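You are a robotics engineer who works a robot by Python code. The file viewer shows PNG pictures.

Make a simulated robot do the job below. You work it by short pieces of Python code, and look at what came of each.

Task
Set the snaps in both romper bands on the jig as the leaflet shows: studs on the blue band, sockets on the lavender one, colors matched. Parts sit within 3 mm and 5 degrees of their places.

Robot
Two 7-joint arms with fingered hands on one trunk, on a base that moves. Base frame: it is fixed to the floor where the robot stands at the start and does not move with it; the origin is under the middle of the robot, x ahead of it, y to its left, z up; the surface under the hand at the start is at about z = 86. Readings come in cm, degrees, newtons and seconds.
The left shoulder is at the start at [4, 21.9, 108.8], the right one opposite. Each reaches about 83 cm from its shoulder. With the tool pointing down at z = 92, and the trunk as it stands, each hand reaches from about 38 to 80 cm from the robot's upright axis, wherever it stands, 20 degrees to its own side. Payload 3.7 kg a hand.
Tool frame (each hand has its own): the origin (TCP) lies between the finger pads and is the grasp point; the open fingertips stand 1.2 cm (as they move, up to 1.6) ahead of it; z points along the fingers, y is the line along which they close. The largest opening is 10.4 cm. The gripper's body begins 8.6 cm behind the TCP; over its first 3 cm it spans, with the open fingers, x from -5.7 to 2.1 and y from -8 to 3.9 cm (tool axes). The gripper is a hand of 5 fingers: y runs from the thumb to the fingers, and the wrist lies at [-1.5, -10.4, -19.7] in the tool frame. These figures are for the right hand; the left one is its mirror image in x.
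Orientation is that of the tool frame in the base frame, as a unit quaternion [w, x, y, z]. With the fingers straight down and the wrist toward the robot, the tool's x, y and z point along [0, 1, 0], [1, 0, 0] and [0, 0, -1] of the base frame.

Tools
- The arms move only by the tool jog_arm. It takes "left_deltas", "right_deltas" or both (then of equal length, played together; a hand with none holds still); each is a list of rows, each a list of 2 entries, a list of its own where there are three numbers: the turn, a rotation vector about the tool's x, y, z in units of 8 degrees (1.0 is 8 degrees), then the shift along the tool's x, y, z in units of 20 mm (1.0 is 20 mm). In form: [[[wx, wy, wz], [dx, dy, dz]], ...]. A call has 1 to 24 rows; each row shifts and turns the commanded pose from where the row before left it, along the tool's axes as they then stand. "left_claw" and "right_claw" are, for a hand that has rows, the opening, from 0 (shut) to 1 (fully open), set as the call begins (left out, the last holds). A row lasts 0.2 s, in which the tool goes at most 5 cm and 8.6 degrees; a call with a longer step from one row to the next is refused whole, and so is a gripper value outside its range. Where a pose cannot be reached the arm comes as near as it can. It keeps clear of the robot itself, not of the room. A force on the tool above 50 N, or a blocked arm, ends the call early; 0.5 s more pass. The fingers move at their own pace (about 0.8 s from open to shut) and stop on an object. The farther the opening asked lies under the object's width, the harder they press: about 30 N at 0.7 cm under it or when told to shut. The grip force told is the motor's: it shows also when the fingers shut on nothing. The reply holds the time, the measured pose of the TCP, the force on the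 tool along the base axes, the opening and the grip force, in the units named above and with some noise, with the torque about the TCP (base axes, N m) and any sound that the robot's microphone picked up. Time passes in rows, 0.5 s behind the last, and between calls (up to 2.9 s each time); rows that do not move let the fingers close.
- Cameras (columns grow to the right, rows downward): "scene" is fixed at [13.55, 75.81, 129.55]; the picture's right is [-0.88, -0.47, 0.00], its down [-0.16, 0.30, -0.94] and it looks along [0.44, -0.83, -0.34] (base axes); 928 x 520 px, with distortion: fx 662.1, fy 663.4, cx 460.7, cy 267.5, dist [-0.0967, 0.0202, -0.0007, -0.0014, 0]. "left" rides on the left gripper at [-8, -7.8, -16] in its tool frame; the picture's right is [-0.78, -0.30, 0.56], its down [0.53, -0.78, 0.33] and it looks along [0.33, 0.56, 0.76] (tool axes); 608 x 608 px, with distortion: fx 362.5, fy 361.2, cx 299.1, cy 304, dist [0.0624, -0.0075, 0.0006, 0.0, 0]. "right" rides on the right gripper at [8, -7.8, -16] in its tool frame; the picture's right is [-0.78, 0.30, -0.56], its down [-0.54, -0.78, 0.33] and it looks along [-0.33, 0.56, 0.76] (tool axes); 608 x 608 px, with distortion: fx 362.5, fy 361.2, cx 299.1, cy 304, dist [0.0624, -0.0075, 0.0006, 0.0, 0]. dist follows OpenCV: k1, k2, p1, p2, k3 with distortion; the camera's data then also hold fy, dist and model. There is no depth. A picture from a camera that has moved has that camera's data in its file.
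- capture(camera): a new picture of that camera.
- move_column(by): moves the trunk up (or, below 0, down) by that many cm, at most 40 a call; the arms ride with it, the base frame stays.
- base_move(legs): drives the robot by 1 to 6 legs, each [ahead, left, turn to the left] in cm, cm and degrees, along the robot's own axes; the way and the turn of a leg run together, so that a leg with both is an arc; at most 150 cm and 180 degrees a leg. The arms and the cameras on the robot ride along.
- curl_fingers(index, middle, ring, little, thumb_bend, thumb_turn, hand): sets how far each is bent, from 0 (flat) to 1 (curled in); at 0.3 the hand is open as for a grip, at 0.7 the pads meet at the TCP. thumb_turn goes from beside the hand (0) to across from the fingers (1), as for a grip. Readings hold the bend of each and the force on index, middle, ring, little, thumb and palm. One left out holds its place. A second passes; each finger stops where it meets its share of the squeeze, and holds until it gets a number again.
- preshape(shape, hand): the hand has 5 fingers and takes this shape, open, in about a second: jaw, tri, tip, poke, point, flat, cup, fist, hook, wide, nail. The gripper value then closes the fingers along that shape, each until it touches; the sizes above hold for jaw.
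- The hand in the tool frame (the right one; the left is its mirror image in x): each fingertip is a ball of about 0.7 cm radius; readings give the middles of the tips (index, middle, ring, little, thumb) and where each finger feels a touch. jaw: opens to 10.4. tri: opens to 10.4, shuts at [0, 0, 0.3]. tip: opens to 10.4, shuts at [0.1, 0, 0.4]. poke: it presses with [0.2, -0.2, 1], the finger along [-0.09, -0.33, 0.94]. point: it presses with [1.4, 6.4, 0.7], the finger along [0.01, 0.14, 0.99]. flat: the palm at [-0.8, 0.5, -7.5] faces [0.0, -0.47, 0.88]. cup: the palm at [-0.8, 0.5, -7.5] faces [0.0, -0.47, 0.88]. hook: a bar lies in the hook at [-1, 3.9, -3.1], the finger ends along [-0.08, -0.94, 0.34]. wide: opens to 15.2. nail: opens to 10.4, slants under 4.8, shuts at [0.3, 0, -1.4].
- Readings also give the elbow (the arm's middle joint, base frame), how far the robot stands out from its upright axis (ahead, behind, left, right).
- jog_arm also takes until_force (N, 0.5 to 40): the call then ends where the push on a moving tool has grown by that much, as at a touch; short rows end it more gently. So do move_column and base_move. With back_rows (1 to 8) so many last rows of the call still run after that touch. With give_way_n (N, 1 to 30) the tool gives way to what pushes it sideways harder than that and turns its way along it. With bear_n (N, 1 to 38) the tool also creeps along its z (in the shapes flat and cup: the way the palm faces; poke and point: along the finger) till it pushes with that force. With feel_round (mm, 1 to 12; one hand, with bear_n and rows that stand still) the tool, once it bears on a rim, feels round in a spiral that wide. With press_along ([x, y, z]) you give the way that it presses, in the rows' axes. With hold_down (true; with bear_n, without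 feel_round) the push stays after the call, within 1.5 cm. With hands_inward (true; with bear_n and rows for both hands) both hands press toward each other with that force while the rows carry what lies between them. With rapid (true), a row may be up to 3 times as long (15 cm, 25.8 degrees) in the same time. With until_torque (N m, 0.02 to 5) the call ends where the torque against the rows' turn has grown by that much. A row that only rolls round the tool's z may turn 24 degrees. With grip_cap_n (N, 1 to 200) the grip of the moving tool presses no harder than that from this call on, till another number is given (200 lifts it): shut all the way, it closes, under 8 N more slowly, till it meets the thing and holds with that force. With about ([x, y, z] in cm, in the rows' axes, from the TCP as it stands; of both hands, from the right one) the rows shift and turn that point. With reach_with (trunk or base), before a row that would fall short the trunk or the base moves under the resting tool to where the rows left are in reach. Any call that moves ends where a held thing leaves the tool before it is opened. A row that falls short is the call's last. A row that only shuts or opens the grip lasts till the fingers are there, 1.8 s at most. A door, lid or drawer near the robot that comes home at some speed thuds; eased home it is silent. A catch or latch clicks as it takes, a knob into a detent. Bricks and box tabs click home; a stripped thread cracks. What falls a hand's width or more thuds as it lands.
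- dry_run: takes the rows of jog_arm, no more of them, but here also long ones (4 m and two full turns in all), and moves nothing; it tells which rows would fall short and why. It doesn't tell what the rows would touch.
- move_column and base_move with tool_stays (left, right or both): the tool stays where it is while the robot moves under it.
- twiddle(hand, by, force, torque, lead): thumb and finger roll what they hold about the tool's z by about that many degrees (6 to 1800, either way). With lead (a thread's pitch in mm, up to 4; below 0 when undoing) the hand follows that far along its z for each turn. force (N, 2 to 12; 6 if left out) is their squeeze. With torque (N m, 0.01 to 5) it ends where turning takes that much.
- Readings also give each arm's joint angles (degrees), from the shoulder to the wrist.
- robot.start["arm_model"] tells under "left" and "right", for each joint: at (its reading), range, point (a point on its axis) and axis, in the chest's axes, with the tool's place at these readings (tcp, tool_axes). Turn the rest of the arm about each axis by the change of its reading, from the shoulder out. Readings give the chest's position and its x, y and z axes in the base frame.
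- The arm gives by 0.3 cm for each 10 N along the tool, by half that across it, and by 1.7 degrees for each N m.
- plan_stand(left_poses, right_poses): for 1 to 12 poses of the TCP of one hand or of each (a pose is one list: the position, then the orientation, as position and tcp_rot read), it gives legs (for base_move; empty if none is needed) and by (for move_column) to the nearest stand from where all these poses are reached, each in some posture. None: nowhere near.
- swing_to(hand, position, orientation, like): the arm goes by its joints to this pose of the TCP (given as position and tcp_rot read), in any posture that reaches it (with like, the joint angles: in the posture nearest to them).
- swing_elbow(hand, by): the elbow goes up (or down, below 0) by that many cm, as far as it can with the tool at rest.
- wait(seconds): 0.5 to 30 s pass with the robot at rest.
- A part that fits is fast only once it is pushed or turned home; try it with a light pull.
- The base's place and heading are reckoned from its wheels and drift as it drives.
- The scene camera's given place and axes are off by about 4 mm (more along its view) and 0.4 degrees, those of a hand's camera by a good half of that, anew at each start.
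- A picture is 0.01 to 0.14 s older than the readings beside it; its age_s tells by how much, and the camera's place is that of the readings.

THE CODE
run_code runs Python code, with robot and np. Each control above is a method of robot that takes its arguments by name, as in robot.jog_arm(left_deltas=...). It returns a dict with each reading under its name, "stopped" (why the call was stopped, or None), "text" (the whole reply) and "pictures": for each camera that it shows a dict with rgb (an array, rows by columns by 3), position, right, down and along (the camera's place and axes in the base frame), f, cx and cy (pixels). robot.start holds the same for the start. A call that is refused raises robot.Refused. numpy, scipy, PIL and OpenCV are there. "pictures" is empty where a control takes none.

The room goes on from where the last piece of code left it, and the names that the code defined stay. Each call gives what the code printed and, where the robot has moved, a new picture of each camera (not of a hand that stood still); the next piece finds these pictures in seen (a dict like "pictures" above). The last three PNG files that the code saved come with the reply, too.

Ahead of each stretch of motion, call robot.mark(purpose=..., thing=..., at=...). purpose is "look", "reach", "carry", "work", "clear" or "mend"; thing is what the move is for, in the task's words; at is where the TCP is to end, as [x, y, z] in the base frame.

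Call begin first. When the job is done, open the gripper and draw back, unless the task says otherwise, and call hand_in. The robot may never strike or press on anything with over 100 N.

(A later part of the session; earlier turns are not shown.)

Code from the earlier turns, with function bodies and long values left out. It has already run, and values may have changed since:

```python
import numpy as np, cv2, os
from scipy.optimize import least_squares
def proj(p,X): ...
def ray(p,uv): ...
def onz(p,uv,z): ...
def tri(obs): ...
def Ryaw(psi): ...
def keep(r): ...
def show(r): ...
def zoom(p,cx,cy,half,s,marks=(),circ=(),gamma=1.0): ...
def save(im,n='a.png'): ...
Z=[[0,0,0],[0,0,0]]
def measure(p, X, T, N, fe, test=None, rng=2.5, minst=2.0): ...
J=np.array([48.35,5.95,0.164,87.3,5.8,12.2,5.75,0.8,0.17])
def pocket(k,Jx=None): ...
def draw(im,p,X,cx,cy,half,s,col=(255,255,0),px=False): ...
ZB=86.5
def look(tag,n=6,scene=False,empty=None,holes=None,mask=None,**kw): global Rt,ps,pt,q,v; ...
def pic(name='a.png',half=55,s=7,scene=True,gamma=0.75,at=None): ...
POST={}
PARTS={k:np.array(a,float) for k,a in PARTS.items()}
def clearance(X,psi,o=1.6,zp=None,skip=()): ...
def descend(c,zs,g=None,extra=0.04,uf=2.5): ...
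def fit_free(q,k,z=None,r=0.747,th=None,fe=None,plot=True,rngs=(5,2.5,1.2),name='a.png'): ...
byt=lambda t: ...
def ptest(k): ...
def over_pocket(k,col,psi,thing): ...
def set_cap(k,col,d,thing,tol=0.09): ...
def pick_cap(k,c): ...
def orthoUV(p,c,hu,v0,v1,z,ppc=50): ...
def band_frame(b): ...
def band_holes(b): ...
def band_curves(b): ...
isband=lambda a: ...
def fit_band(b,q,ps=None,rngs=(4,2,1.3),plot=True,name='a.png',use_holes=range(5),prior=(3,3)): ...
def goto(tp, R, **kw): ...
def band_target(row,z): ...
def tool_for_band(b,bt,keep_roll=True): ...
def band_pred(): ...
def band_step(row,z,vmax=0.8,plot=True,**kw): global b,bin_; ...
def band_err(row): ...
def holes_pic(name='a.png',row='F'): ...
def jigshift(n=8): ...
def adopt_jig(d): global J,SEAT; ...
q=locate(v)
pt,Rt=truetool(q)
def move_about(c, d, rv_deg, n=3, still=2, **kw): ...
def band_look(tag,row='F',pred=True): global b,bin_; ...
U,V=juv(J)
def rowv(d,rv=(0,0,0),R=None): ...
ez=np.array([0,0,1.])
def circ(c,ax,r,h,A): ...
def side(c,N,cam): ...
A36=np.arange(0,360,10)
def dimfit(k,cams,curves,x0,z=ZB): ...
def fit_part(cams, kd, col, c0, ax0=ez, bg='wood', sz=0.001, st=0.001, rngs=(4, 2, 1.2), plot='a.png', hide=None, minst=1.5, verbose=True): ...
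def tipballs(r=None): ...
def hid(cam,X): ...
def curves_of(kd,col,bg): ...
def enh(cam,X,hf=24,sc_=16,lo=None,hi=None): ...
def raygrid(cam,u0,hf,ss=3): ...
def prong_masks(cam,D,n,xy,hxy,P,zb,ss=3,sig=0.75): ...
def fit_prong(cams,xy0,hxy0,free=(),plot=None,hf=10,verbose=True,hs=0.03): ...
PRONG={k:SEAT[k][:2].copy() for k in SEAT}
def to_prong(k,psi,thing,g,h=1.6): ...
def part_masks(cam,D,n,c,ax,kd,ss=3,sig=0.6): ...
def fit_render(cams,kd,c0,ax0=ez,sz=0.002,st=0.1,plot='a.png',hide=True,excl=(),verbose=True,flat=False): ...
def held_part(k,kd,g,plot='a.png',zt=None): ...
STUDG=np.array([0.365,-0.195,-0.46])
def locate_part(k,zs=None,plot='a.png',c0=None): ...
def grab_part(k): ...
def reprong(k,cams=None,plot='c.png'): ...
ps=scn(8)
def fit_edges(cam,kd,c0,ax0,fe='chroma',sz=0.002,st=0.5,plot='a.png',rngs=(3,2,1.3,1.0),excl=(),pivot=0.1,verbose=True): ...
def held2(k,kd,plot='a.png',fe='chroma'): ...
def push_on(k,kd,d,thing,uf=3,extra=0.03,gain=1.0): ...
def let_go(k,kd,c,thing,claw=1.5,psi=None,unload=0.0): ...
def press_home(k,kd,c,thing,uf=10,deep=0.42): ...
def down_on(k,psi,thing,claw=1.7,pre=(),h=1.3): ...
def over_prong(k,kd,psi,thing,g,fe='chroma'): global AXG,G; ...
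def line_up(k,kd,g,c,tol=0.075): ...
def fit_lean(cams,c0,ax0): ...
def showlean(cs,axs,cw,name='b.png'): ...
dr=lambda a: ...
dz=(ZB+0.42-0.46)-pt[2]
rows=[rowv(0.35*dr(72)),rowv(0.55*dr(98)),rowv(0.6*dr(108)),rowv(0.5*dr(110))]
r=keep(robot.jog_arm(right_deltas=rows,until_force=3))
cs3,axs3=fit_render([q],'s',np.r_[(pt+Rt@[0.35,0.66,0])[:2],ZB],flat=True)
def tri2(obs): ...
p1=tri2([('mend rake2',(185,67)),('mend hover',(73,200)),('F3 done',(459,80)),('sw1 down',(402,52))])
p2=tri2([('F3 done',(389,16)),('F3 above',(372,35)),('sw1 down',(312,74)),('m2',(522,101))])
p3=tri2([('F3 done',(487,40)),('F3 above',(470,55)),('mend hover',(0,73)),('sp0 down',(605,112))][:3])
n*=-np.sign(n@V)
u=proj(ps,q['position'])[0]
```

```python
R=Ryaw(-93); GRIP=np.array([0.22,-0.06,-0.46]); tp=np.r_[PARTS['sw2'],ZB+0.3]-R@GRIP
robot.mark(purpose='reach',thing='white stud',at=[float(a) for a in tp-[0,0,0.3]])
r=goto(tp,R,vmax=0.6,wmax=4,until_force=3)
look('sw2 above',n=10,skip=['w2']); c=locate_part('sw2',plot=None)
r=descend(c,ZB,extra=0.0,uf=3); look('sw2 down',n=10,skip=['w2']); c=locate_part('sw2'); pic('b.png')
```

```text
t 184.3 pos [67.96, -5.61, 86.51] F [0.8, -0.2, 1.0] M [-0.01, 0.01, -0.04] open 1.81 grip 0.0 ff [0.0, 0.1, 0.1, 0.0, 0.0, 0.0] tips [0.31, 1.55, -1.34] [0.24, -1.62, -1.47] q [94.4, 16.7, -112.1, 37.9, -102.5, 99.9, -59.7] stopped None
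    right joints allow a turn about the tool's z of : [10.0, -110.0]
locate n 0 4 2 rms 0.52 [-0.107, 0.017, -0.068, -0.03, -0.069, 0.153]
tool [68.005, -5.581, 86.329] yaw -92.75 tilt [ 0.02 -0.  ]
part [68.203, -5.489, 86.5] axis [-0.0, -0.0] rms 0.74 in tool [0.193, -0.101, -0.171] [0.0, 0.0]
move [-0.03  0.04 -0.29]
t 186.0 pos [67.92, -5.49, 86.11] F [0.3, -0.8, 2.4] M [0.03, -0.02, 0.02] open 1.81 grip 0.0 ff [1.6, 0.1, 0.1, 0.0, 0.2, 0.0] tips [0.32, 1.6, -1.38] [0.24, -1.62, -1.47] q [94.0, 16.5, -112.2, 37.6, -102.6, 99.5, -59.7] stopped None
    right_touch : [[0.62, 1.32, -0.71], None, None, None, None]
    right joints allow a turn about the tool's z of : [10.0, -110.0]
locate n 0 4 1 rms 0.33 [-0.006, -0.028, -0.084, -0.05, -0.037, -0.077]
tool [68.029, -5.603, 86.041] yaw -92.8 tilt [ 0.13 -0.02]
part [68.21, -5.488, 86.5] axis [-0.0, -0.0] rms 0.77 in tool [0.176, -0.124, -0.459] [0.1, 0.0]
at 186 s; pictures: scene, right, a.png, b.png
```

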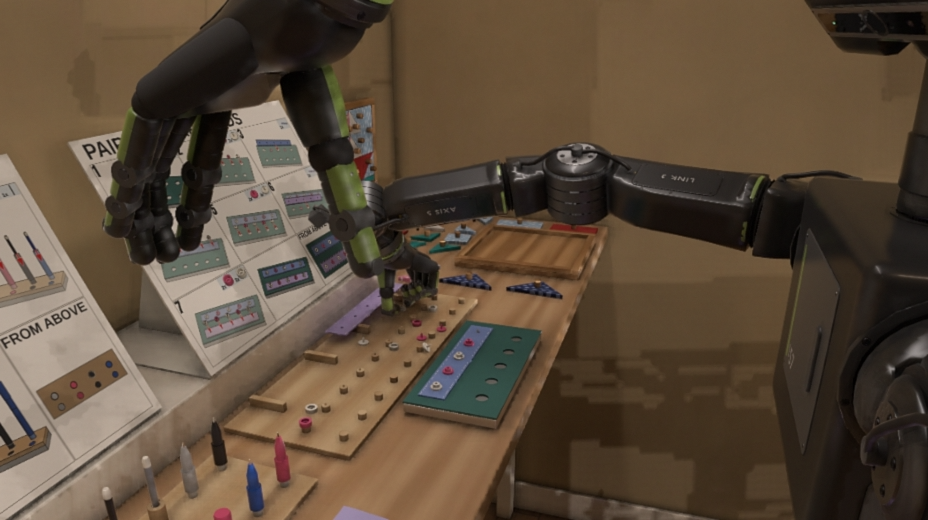

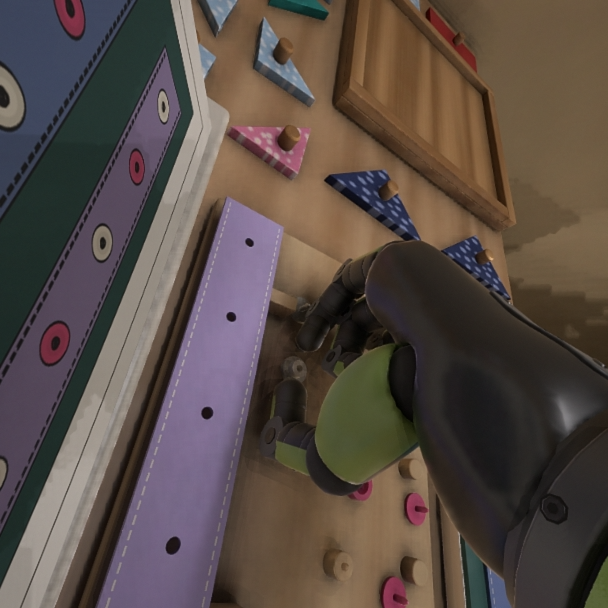

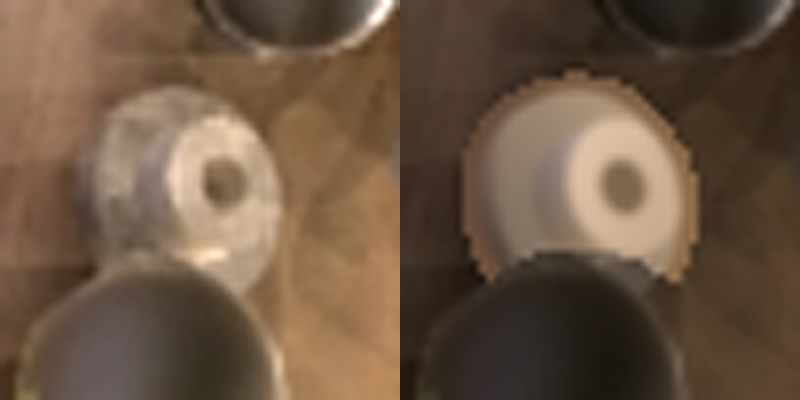

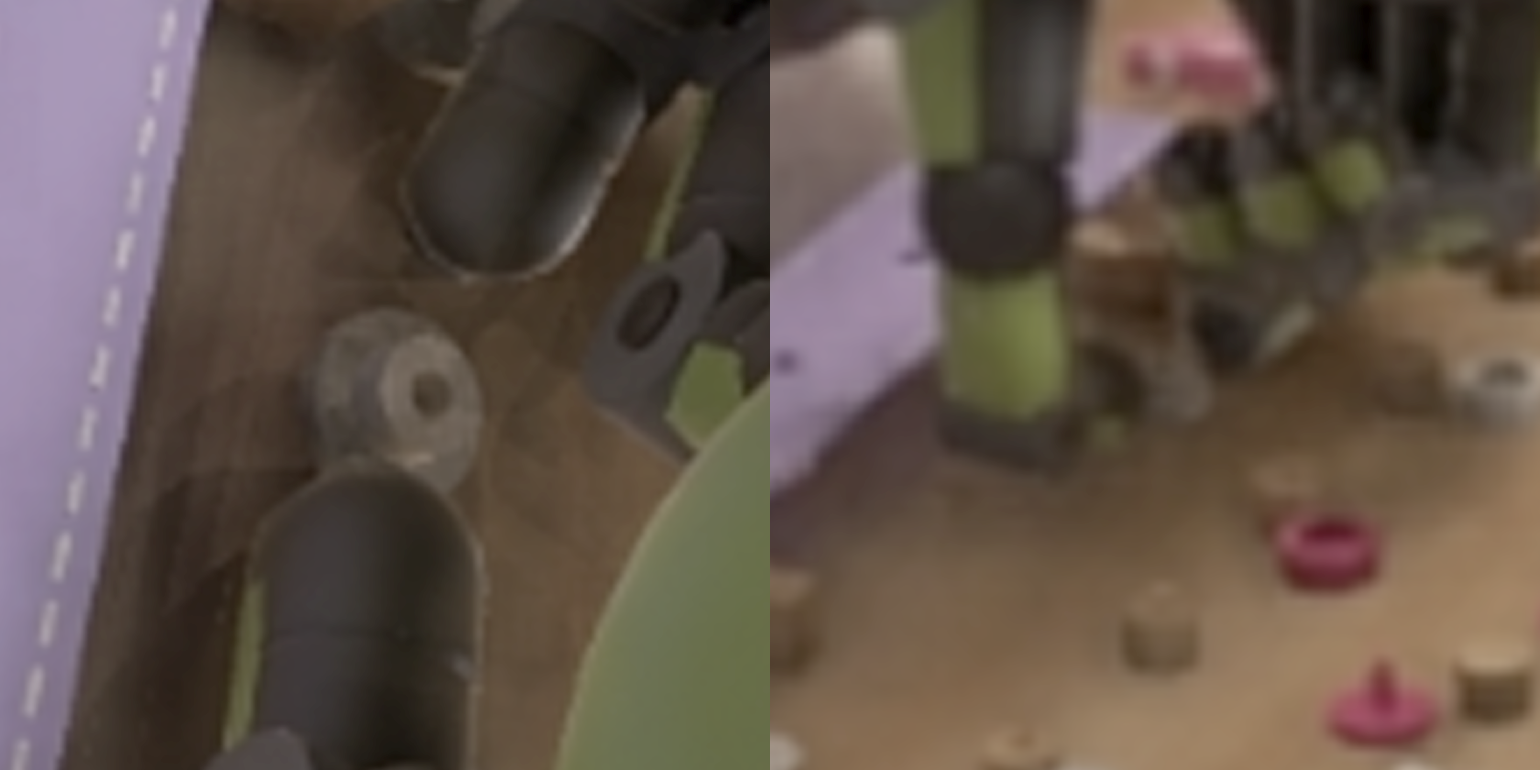

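```python
r=keep(robot.jog_arm(right_deltas=[[[0,0,0],[-0.03,0,0]],Z,Z,Z],bear_n=3,right_claw=0,grip_cap_n=4)); show(r)
look('sw2 shut',n=12,skip=['w2']); c,ax=fit_render([q],'s',pt+Rt@[0.3,-0.17,-0.48],st=0.1); pic('b.png',half=35,s=11)
```

```text
t 187.3 pos [67.83, -5.5, 86.18] F [-0.1, -0.5, 1.5] M [-0.02, -0.01, 0.03] open 0.86 grip 4.0 ff [4.7, 0.0, 0.1, 0.0, 3.0, 0.0] tips [0.37, 0.94, -1.43] [0.29, -1.4, -1.48] q [94.1, 16.8, -112.2, 38.3, -102.6, 99.7, -59.3] stopped None
    right_mean force : [-0.34, -0.75, 2.99]
    right_touch : [[0.4, 0.77, -0.78], None, None, None, [0.25, -0.75, -0.82]]
    right joints allow a turn about the tool's z of : [10.0, -110.0]
locate n 0 4 1 rms 0.39 [0.115, 0.02, 0.011, -0.021, -0.072, 0.018]
tool [67.915, -5.557, 86.037] yaw -92.81 tilt [ 0.04 -0.1 ]
part [68.293, -5.414, 86.517] axis [-4.4, 0.2] rms 0.90 in tool [0.371, -0.16, -0.48] [-4.4, 0.1]
at 187 s; pictures: scene, right, a.png, b.png
```

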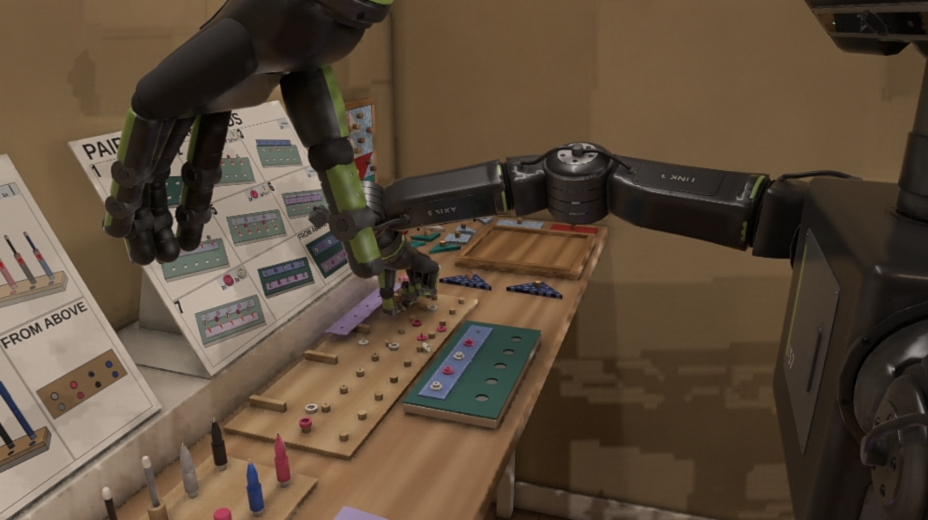

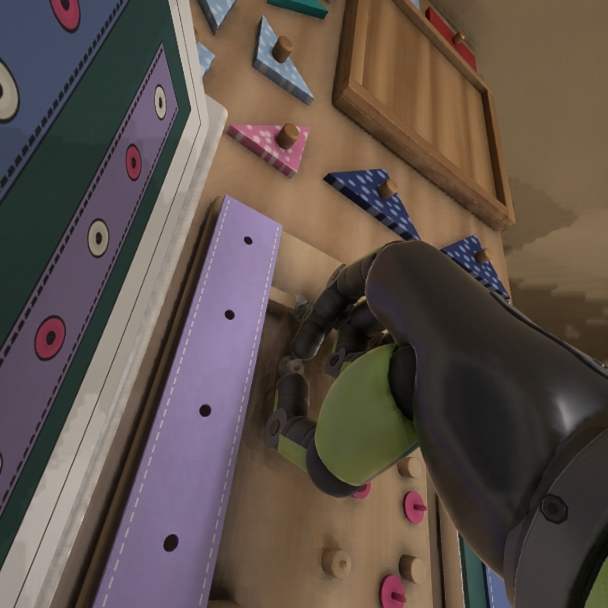

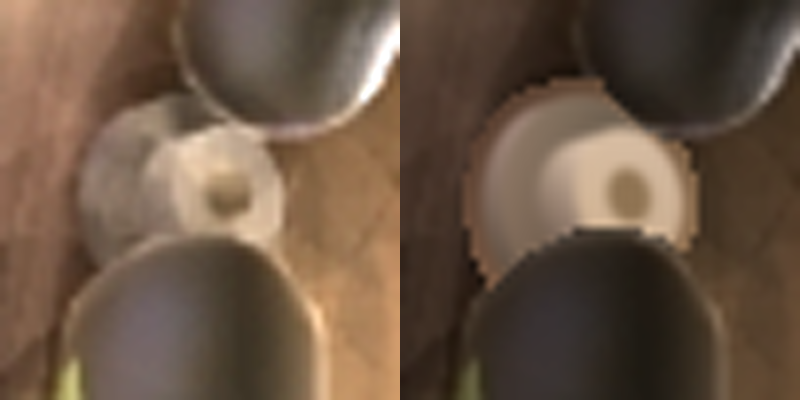

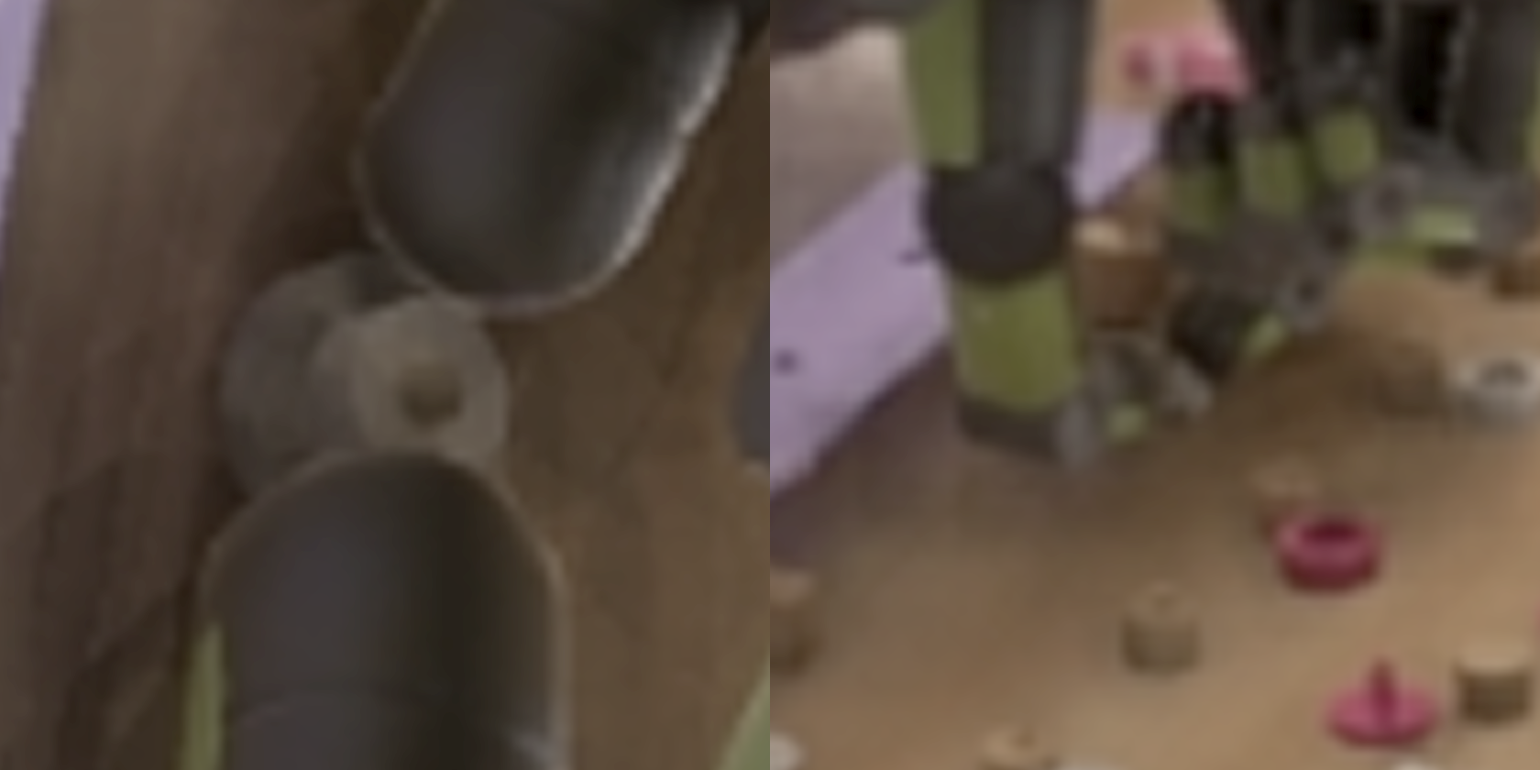

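```python
del PARTS['sw2']; c,ax=over_prong('F4','s',-42,'white stud',STUDG)
```

```text
t 190.0 pos [52.75, -2.15, 89.98] F [-0.6, 0.4, 0.3] M [0.03, 0.0, -0.01] open 0.66 grip 4.0 ff [3.5, 0.0, 0.1, 0.0, 3.7, 0.1] tips [0.27, 1.06, -1.32] [0.29, -1.4, -1.48] q [110.0, 47.9, -112.7, 115.0, -114.4, 93.8, -63.1] stopped None
    right_touch : [[0.16, 0.52, -0.79], None, None, None, [0.09, -0.85, -0.81]]
    right joints allow a turn about the tool's z of : [270.0, -80.0]
locate n 82 5 7 rms 0.68 [-0.043, -0.002, 0.001, 0.078, -0.013, -0.026]
tool [52.804, -2.121, 89.952] yaw -42.0 tilt [0.07 0.26]
prong [52.702, -1.773] hole [52.606, -1.733] rel [0.095, -0.04] {} rms 0.93
   prong - pocket [-0.08  0.07]
part [52.904, -1.712, 90.414] axis [-1.3, -0.6] rms 0.73 in tool [0.373, -0.2, -0.46] [-1.1, -0.7]
  to tip [-0.2  -0.06 -2.27]
edges [52.932, -1.744, 90.414] axis [-1.9, 3.7] n [20, 28] rms 0.94 in tool [0.368, -0.158, -0.46] [1.7, -4.0]
  to tip [-0.23 -0.03 -2.27]
at 190 s; pictures: scene, right, b.png, c.png, a.png
```

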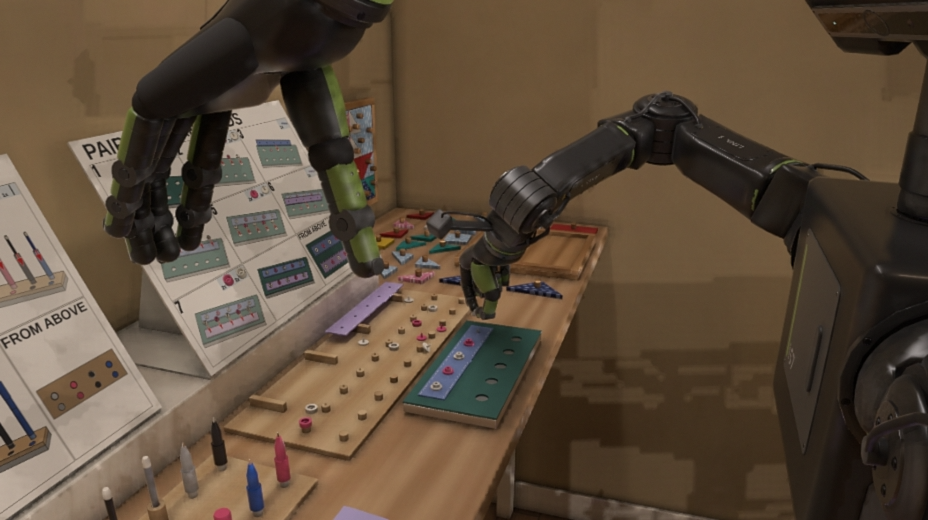

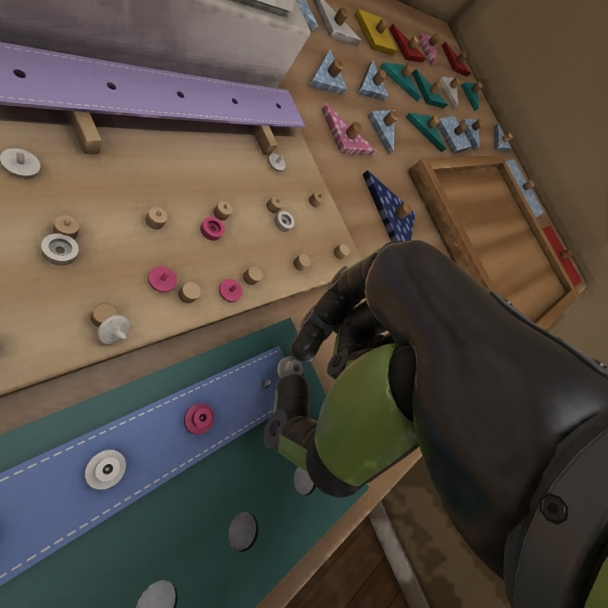

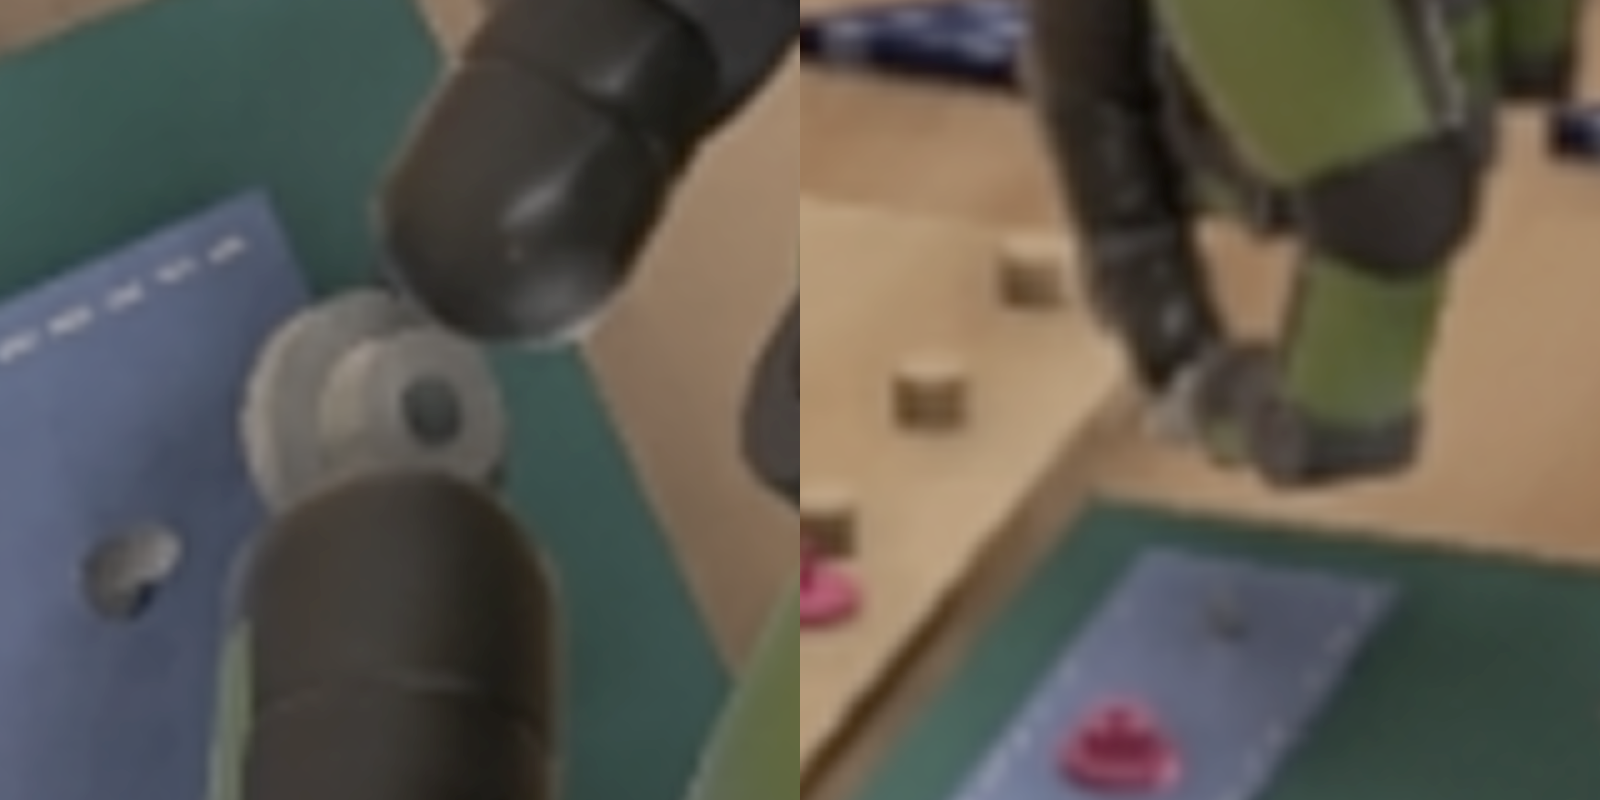

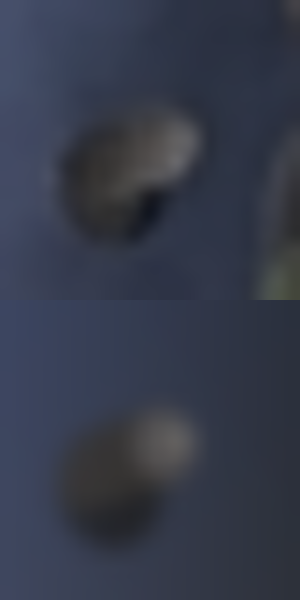

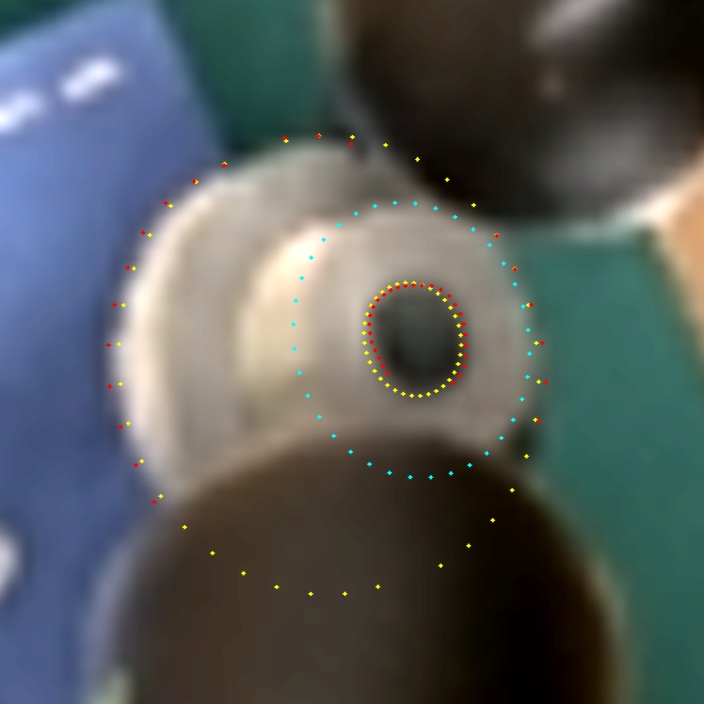

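```python
g=np.array([0.372,-0.19,-0.46]); c=pt+Rt@g
c,d=line_up('F4','s',g,c)
r=push_on('F4','s',d,'white stud',gain=0.7); c,ax=fit_render([q,ps],'s',np.r_[PRONG['F4'],J[3]+0.33],sz=0.1,plot='a.png'); print(c-pocket('F4')); pic('b.png',half=40,s=10)
```

```text
t 191.3 pos [52.63, -2.15, 88.02] F [0.8, 0.5, 0.2] M [-0.03, 0.04, -0.02] open 0.66 grip 3.6 ff [3.6, 0.0, 0.0, 0.0, 3.8, 0.0] tips [0.27, 1.06, -1.32] [0.29, -1.4, -1.48] q [107.7, 47.8, -113.8, 115.3, -116.7, 92.6, -61.3] stopped None
    right_touch : [[0.15, 0.44, -0.86], None, None, None, [0.06, -0.82, -0.79]]
    right joints allow a turn about the tool's z of : [260.0, -80.0]
locate n 57 4 7 rms 0.67 [-0.033, -0.043, -0.014, -0.029, 0.114, -0.118]
tool [52.682, -2.164, 87.937] yaw -42.13 tilt [0.   0.25]
part [52.776, -1.757, 88.399] axis [-0.8, -1.4] rms 0.68 in tool [0.367, -0.205, -0.46] [-1.4, 0.2]
  to tip [-0.07 -0.02 -0.26]
t 192.4 pos [52.43, -2.3, 88.04] F [-0.7, 0.2, -0.2] M [-0.01, 0.0, -0.03] open 0.65 grip 3.9 ff [3.4, 0.0, 0.0, 0.1, 3.6, 0.0] tips [0.42, 0.93, -1.37] [0.17, -1.36, -1.44] q [107.6, 47.9, -113.8, 115.6, -116.7, 92.6, -61.1] stopped None
    right_touch : [[0.04, 0.38, -0.67], None, None, None, [0.25, -1.0, -0.69]]
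    right joints allow a turn about the tool's z of : [260.0, -80.0]
locate n 58 4 7 rms 0.66 [0.117, -0.029, 0.0, 0.01, 0.03, 0.013]
tool [52.554, -2.231, 87.835] yaw -42.13 tilt [-0.02  0.29]
part [52.564, -1.804, 88.297] axis [-1.3, 2.3] rms 0.64 in tool [0.324, -0.28, -0.46] [1.0, -2.7]
  to tip [ 0.14  0.03 -0.15]
t 193.0 pos [52.65, -2.23, 87.84] F [-0.6, 0.3, 0.1] M [-0.02, 0.0, -0.02] open 0.65 grip 4.0 ff [3.5, 0.0, 0.0, 0.0, 3.5, 0.0] tips [0.42, 0.93, -1.37] [0.17, -1.36, -1.44] q [107.5, 47.7, -113.8, 115.2, -116.8, 92.5, -61.2] stopped None
    right_touch : [[0.12, 0.39, -0.72], None, None, None, [0.27, -0.88, -0.72]]
    right joints allow a turn about the tool's z of : [260.0, -80.0]
locate n 53 4 7 rms 0.55 [-0.027, -0.043, -0.012, 0.043, 0.045, -0.044]
tool [52.682, -2.156, 87.763] yaw -42.11 tilt [-0.03  0.28]
part [52.691, -1.727, 88.225] axis [-0.6, 2.0] rms 0.66 in tool [0.326, -0.283, -0.46] [1.3, -2.0]
  to tip [ 0.01 -0.05 -0.08]
t 194.1 pos [52.75, -2.16, 87.31] F [0.4, -0.8, 2.7] M [-0.01, 0.0, 0.0] open 0.68 grip 4.1 ff [4.7, 0.1, 0.0, 0.0, 5.6, 0.0] tips [0.42, 0.93, -1.37] [0.18, -1.51, -1.47] q [106.8, 47.7, -114.1, 115.2, -117.5, 92.0, -60.8] stopped None
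    right_touch : [[0.11, 0.47, -0.76], None, None, None, [0.15, -0.91, -0.87]]
    right joints allow a turn about the tool's z of : [260.0, -80.0]
locate n 49 4 7 rms 0.58 [0.065, 0.036, -0.086, -0.11, 0.041, -0.005]
tool [52.697, -2.178, 87.233] yaw -42.12 tilt [0.06 0.31]
part [52.712, -1.801, 87.651] axis [-0.7, -2.5] rms 0.70 in tool [0.292, -0.243, -0.416] [-2.0, 1.0]
[-0.07  0.04  0.31]
at 194 s; pictures: scene, right, a.png, b.png
```

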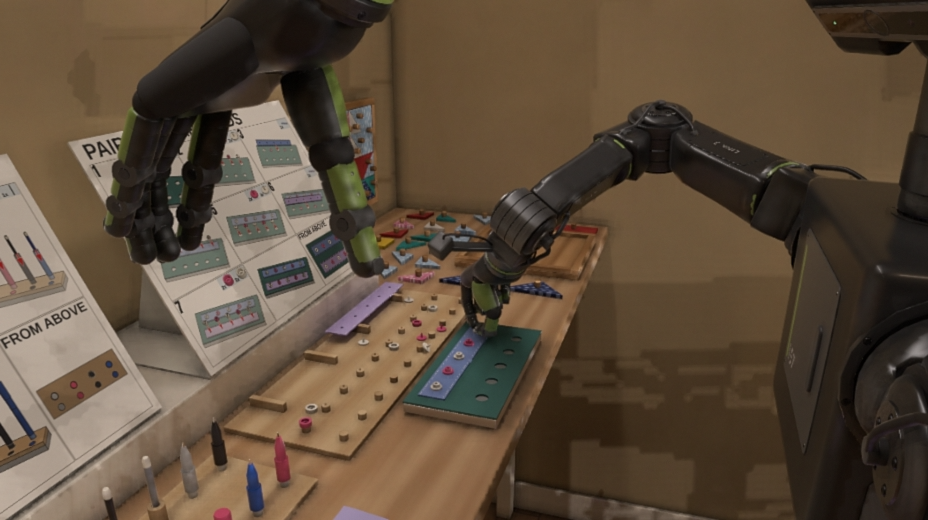

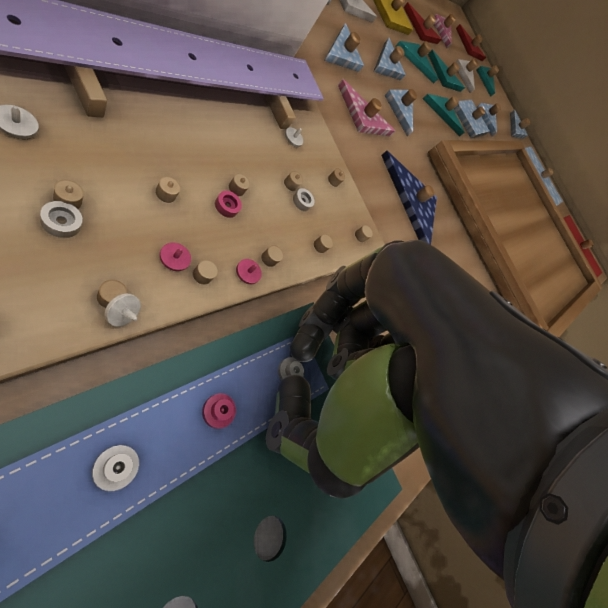

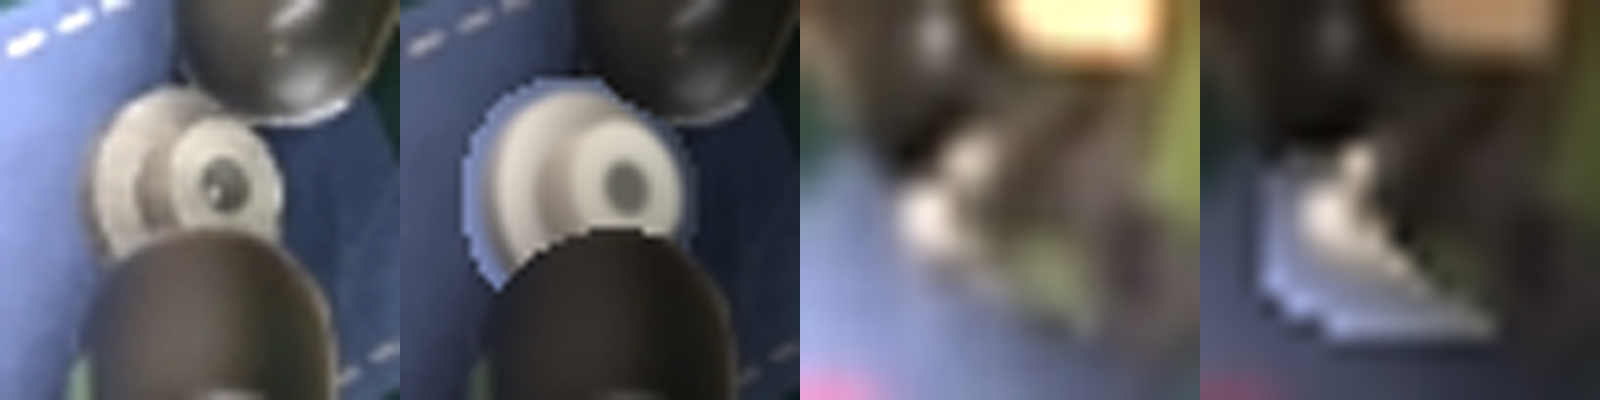

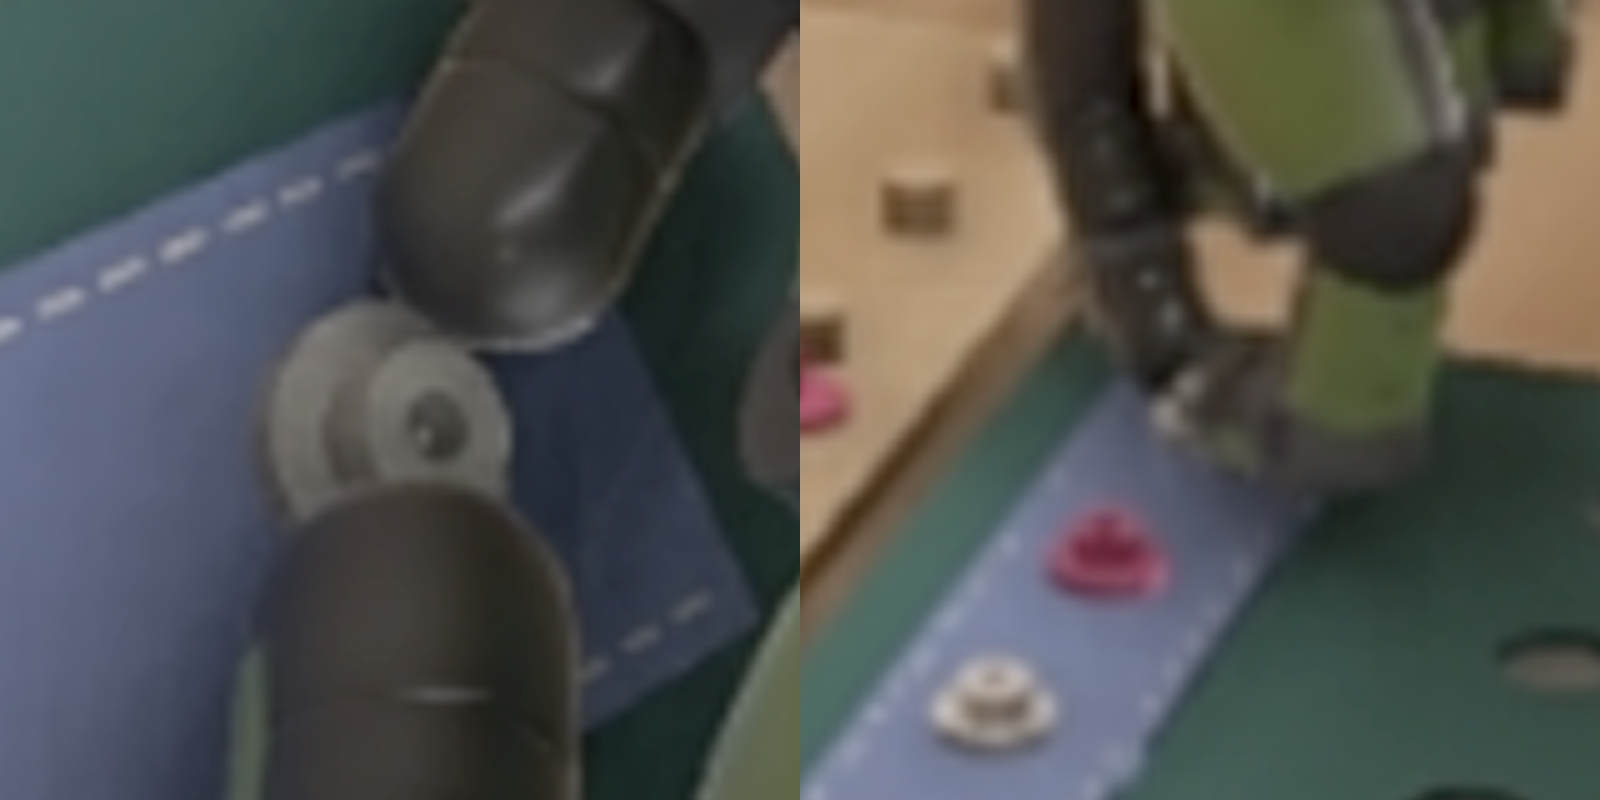

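```python
r,c=let_go('F4','s',c,'white stud',unload=0.15)
if np.linalg.norm((c-pocket('F4'))[:2])<0.2 and c[2]<J[3]+0.38: r=press_home('F4','s',c,'white stud')
look('F4 pressed',n=8,scene=True)
# the leaning cap
X=np.r_[PARTS['w5'],ZB+0.6]; ims=[]
for cam,hf in ((q,28),(byt('F3 done'),22),(byt('sw1 down'),28),(byt('sw0 down'),16),(byt('F0 stud done'),20),(ps,12)):
    u=proj(cam,X)[0]; ims.append(cv2.resize(zoom(cam,u[0],u[1],hf,10,gamma=0.85),(480,480)))
save(np.vstack([np.hstack(ims[:3]),np.hstack(ims[3:])]),'b.png')
```

```text
t 195.1 pos [52.57, -2.24, 87.95] F [1.0, -0.6, 0.2] M [0.01, 0.0, 0.02] open 1.5 grip 0.1 ff [0.1, 0.0, 0.0, 0.1, 0.0, 0.1] tips [0.33, 1.45, -1.34] [0.19, -1.61, -1.4] q [107.6, 47.3, -113.7, 115.1, -116.4, 93.2, -61.5] stopped None
    right joints allow a turn about the tool's z of : [260.0, -80.0]
locate n 52 4 7 rms 0.52 [-0.013, -0.046, 0.062, 0.051, 0.068, 0.062]
tool [52.596, -2.141, 87.94] yaw -42.08 tilt [-0.34 -0.4 ]
part [52.717, -1.853, 87.614] axis [-0.5, -0.3] rms 0.54 in tool [0.298, -0.103, 0.323] [-1.0, -0.2]
from pocket [-0.06 -0.01  0.27]
t 197.2 pos [52.49, -2.19, 87.81] F [0.9, 0.2, 4.9] M [0.02, 0.03, -0.02] open 0.01 grip 8.1 ff [0.1, 0.0, 0.1, 0.0, 0.0, 0.0] tips [0.42, 0.28, -1.44] [0.34, -0.69, -1.58] q [107.3, 47.8, -113.7, 115.4, -117.1, 92.8, -61.2] stopped None
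    right joints allow a turn about the tool's z of : [260.0, -80.0]
    heard : snap
locate n 58 4 7 rms 0.63 [0.021, 0.01, -0.021, -0.079, -0.003, 0.023]
tool [52.579, -2.24, 87.739] yaw -42.13 tilt [ 0.05 -0.1 ]
at 197 s; pictures: scene, right, a.png, b.png
```

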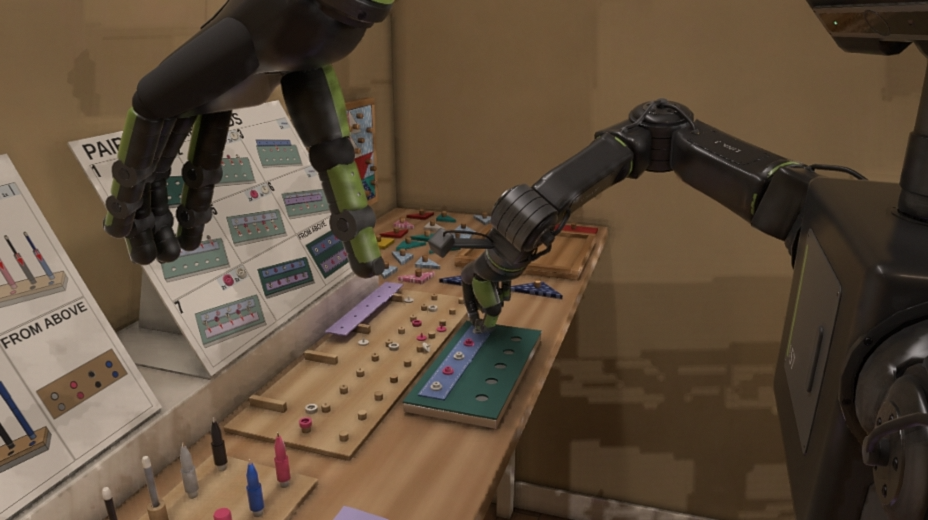

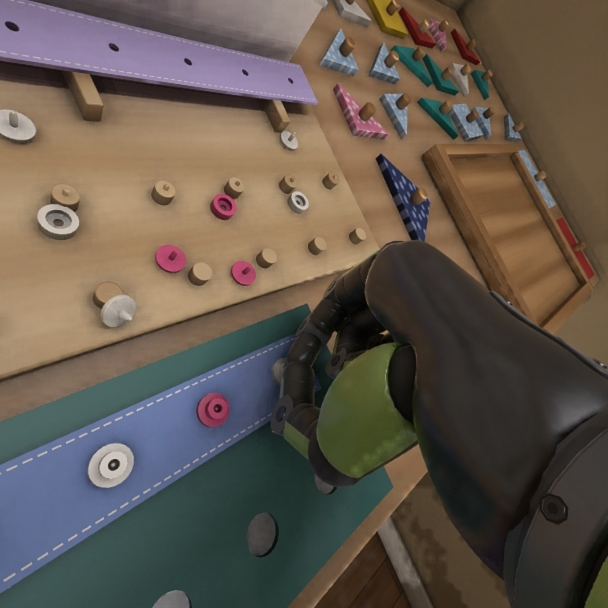

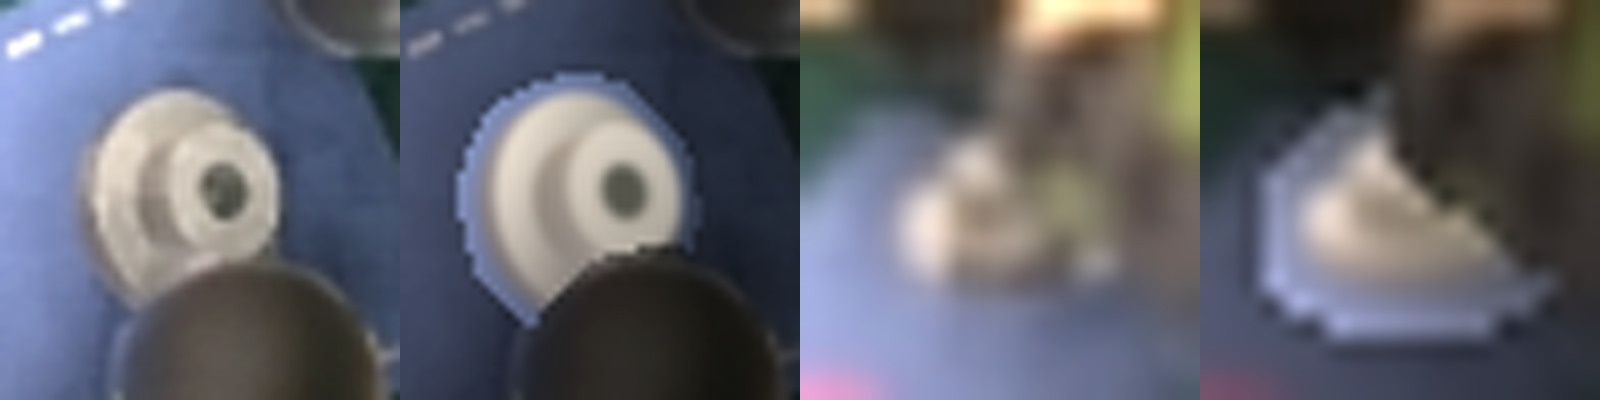

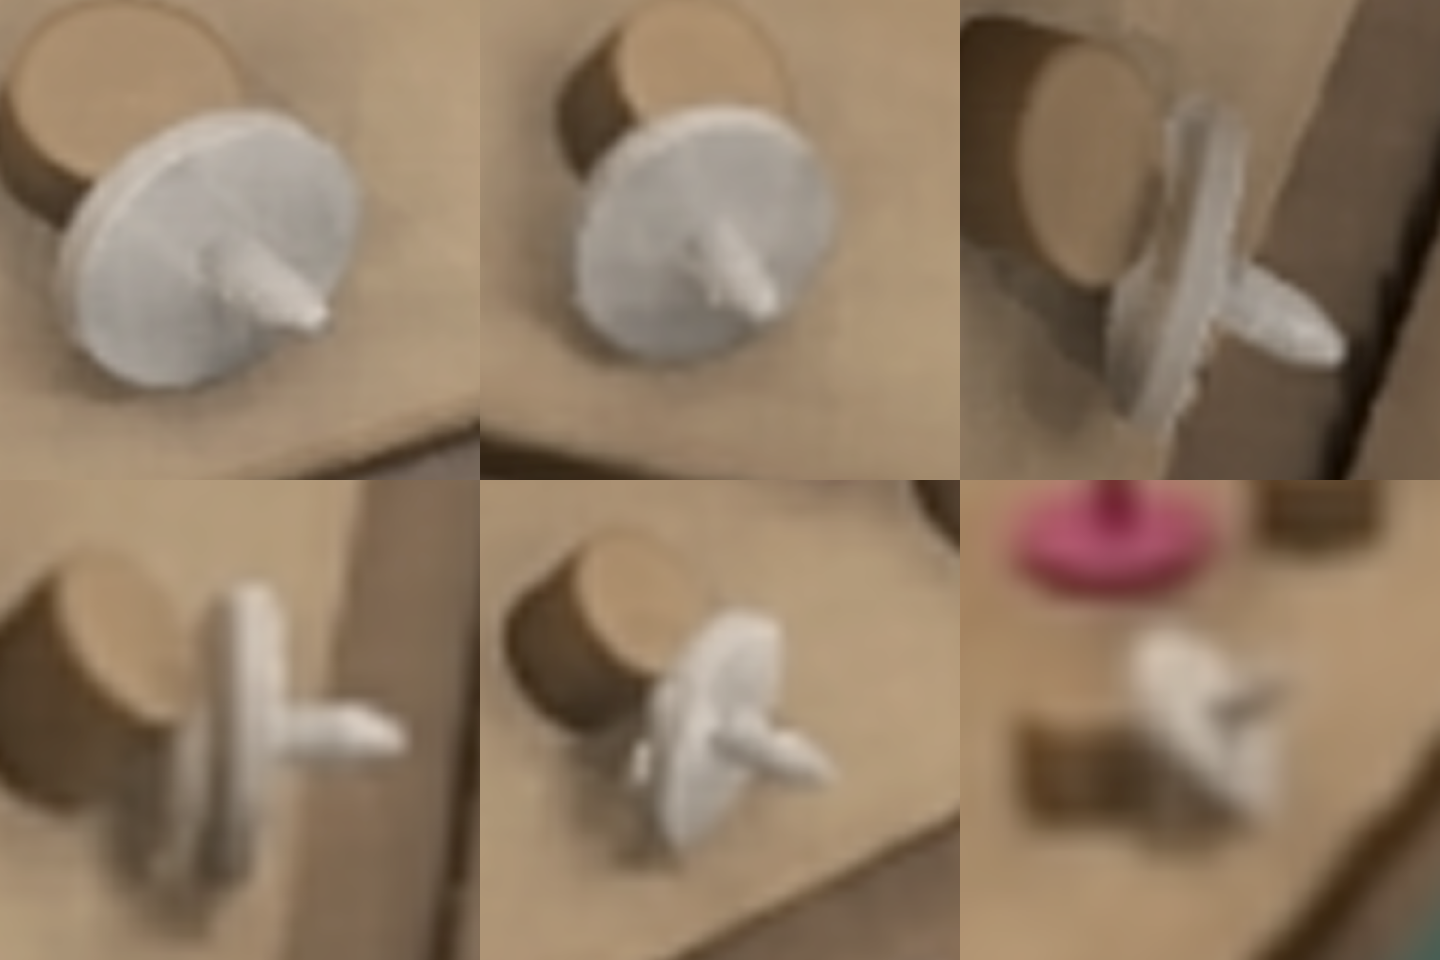

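```python
tags=[('F4 pressed',28),('F3 done',22),('sw1 down',28),('sw0 down',16),('F0 stud done',20)]
tips_=[(315,315),(765-480,305),(1330-960,350),(398,738-480),(828-480,772-480)]
obs=[]
for (tg,hf),(a_,b_) in zip(tags,tips_):
    cam=byt(tg); u=proj(cam,X)[0]; x0=round(u[0]-hf); y0=round(u[1]-hf); obs.append((cam,np.array([x0-.5+a_*2*hf/480,y0-.5+b_*2*hf/480])))
T5,e_=tri(obs); print('tip',T5,e_)
def fit_capany(cams,tip,ax0):
    x=np.r_[tip-0.8*ax0,ax0[:2]]; axof=lambda x:np.r_[x[3:],np.sqrt(1-x[3:]@x[3:])]
    for rng in (5,3,1.5):
        Ms=[]
        for cam in cams:
            a=axof(x); Xc,T,N=circ(x[:3],a,0.747,0,A36); far=N@(cam['position']-x[:3])<0
            m,n,ok=measure(cam,Xc,T,N,'greyn',None,rng,2); Ms.append((cam,m,n,ok&far))
        f=lambda x: np.concatenate([((proj(cam,circ(x[:3],axof(x),0.747,0,A36)[0])-m)*n).sum(1)[ok]/0.4 for cam,m,n,ok in Ms]+[(x[:3]+0.8*axof(x)-tip)/0.01])
        s=least_squares(f,x,loss='soft_l1'); x=s.x
    return x[:3],axof(x)
C5,A5=fit_capany([byt(t) for t in ('F4 pressed','F3 done','F0 stud done','F1 open','F2 low')],T5,np.array([-0.66,-0.37,0.65]))
print('cap top centre',C5,'axis',A5,'tilt',np.degrees(np.arccos(A5[2])),'dir',np.degrees(np.arctan2(A5[1],A5[0])),'from post',C5[:2]-POST['n5'][:2])
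u=proj(q,C5)[0]; a=zoom(q,u[0],u[1],40,10); draw(a,q,circ(C5,A5,0.747,0,A36)[0],u[0],u[1],40,10); save(a,'a.png')
EDGE=np.array(onz(q,[[30,372],[250,298]],ZB)); print('board edge V rel n5',(EDGE-POST['n5'])[:,:2]@V[:2],'jig far edge',(J[:2]-POST['n5'][:2])@V[:2]+J[6])
def jig_obst(): pass
print('      '+' '.join('%7.1f'%a for a in np.arange(-3,3.1,0.5)))
for dv in np.arange(1.0,-1.8,-0.4):
    row=[]
    for du in np.arange(-3,3.1,0.5):
        Xc=POST['n5']+du*U+dv*V
        if np.hypot(du,dv)<1.25: row.append('      -'); continue
        best=max((float(clearance(Xc,psi,1.6,None,('w5',))[0]),psi) for psi in range(-93,40,6)); row.append('%.1f/%d'%best)
    print('%5.1f '%dv+' '.join('%7s'%a for a in row))
```

```text
tip [56.72  4.83 87.61] [array([-0.2,  0.4]), array([-0.3,  0.2]), array([1.2, 0.2]), array([-0.4, -0.3]), array([-0.2, -0.1])]
code140:8: RuntimeWarning: invalid value encountered in sqrt
  x=np.r_[tip-0.8*ax0,ax0[:2]]; axof=lambda x:np.r_[x[3:],np.sqrt(1-x[3:]@x[3:])]
cap top centre [57.23  5.06 87.15] axis [-0.76 -0.29  0.58] tilt 54.55371718827937 dir -159.38096540975627 from post [-0.85 -0.31]
board edge V rel n5 [-2.07 -1.97] jig far edge -3.491986981371144
         -3.0    -2.5    -2.0    -1.5    -1.0    -0.5     0.0     0.5     1.0     1.5     2.0     2.5     3.0
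  1.0  0.2/39  0.2/33  0.2/27 0.1/-33 0.3/-39       -       -       - -0.0/21  0.1/21  0.2/-9  0.2/27  0.1/15
  0.6  0.1/39  0.1/39 0.2/-33 0.4/-33       -       -       -       -       -  0.1/39  0.1/39  0.1/39 -0.1/33
  0.2 -0.1/-27 0.1/-33 0.2/-39 0.2/-33       -       -       -       -       - -0.1/-27 -0.2/-27 -0.2/39 -0.2/-39
 -0.2 -0.0/-39 0.1/-39 -0.0/-39 -0.2/-33       -       -       -       -       - -0.3/-33 -0.3/-51 -0.2/-45 -0.2/-33
 -0.6 -0.0/-45 -0.2/-45 -0.3/-39 -0.5/-33       -       -       -       -       - -0.2/-51 -0.2/-45 -0.3/-39 -0.5/-33
 -1.0 -0.2/-75 -0.3/-81 -0.3/-81 -0.3/-81 -0.2/-75       -       -       - -0.0/-75 -0.2/-75 -0.3/-81 -0.3/-81 -0.3/-81
 -1.4 0.1/-81 0.1/-81 0.1/-81 0.1/-81 0.2/-75 0.4/-75 0.6/-75 0.4/-81 0.2/-81 0.1/-81 0.1/-81 0.1/-81 0.1/-81
at 197 s; pictures: a.png
```

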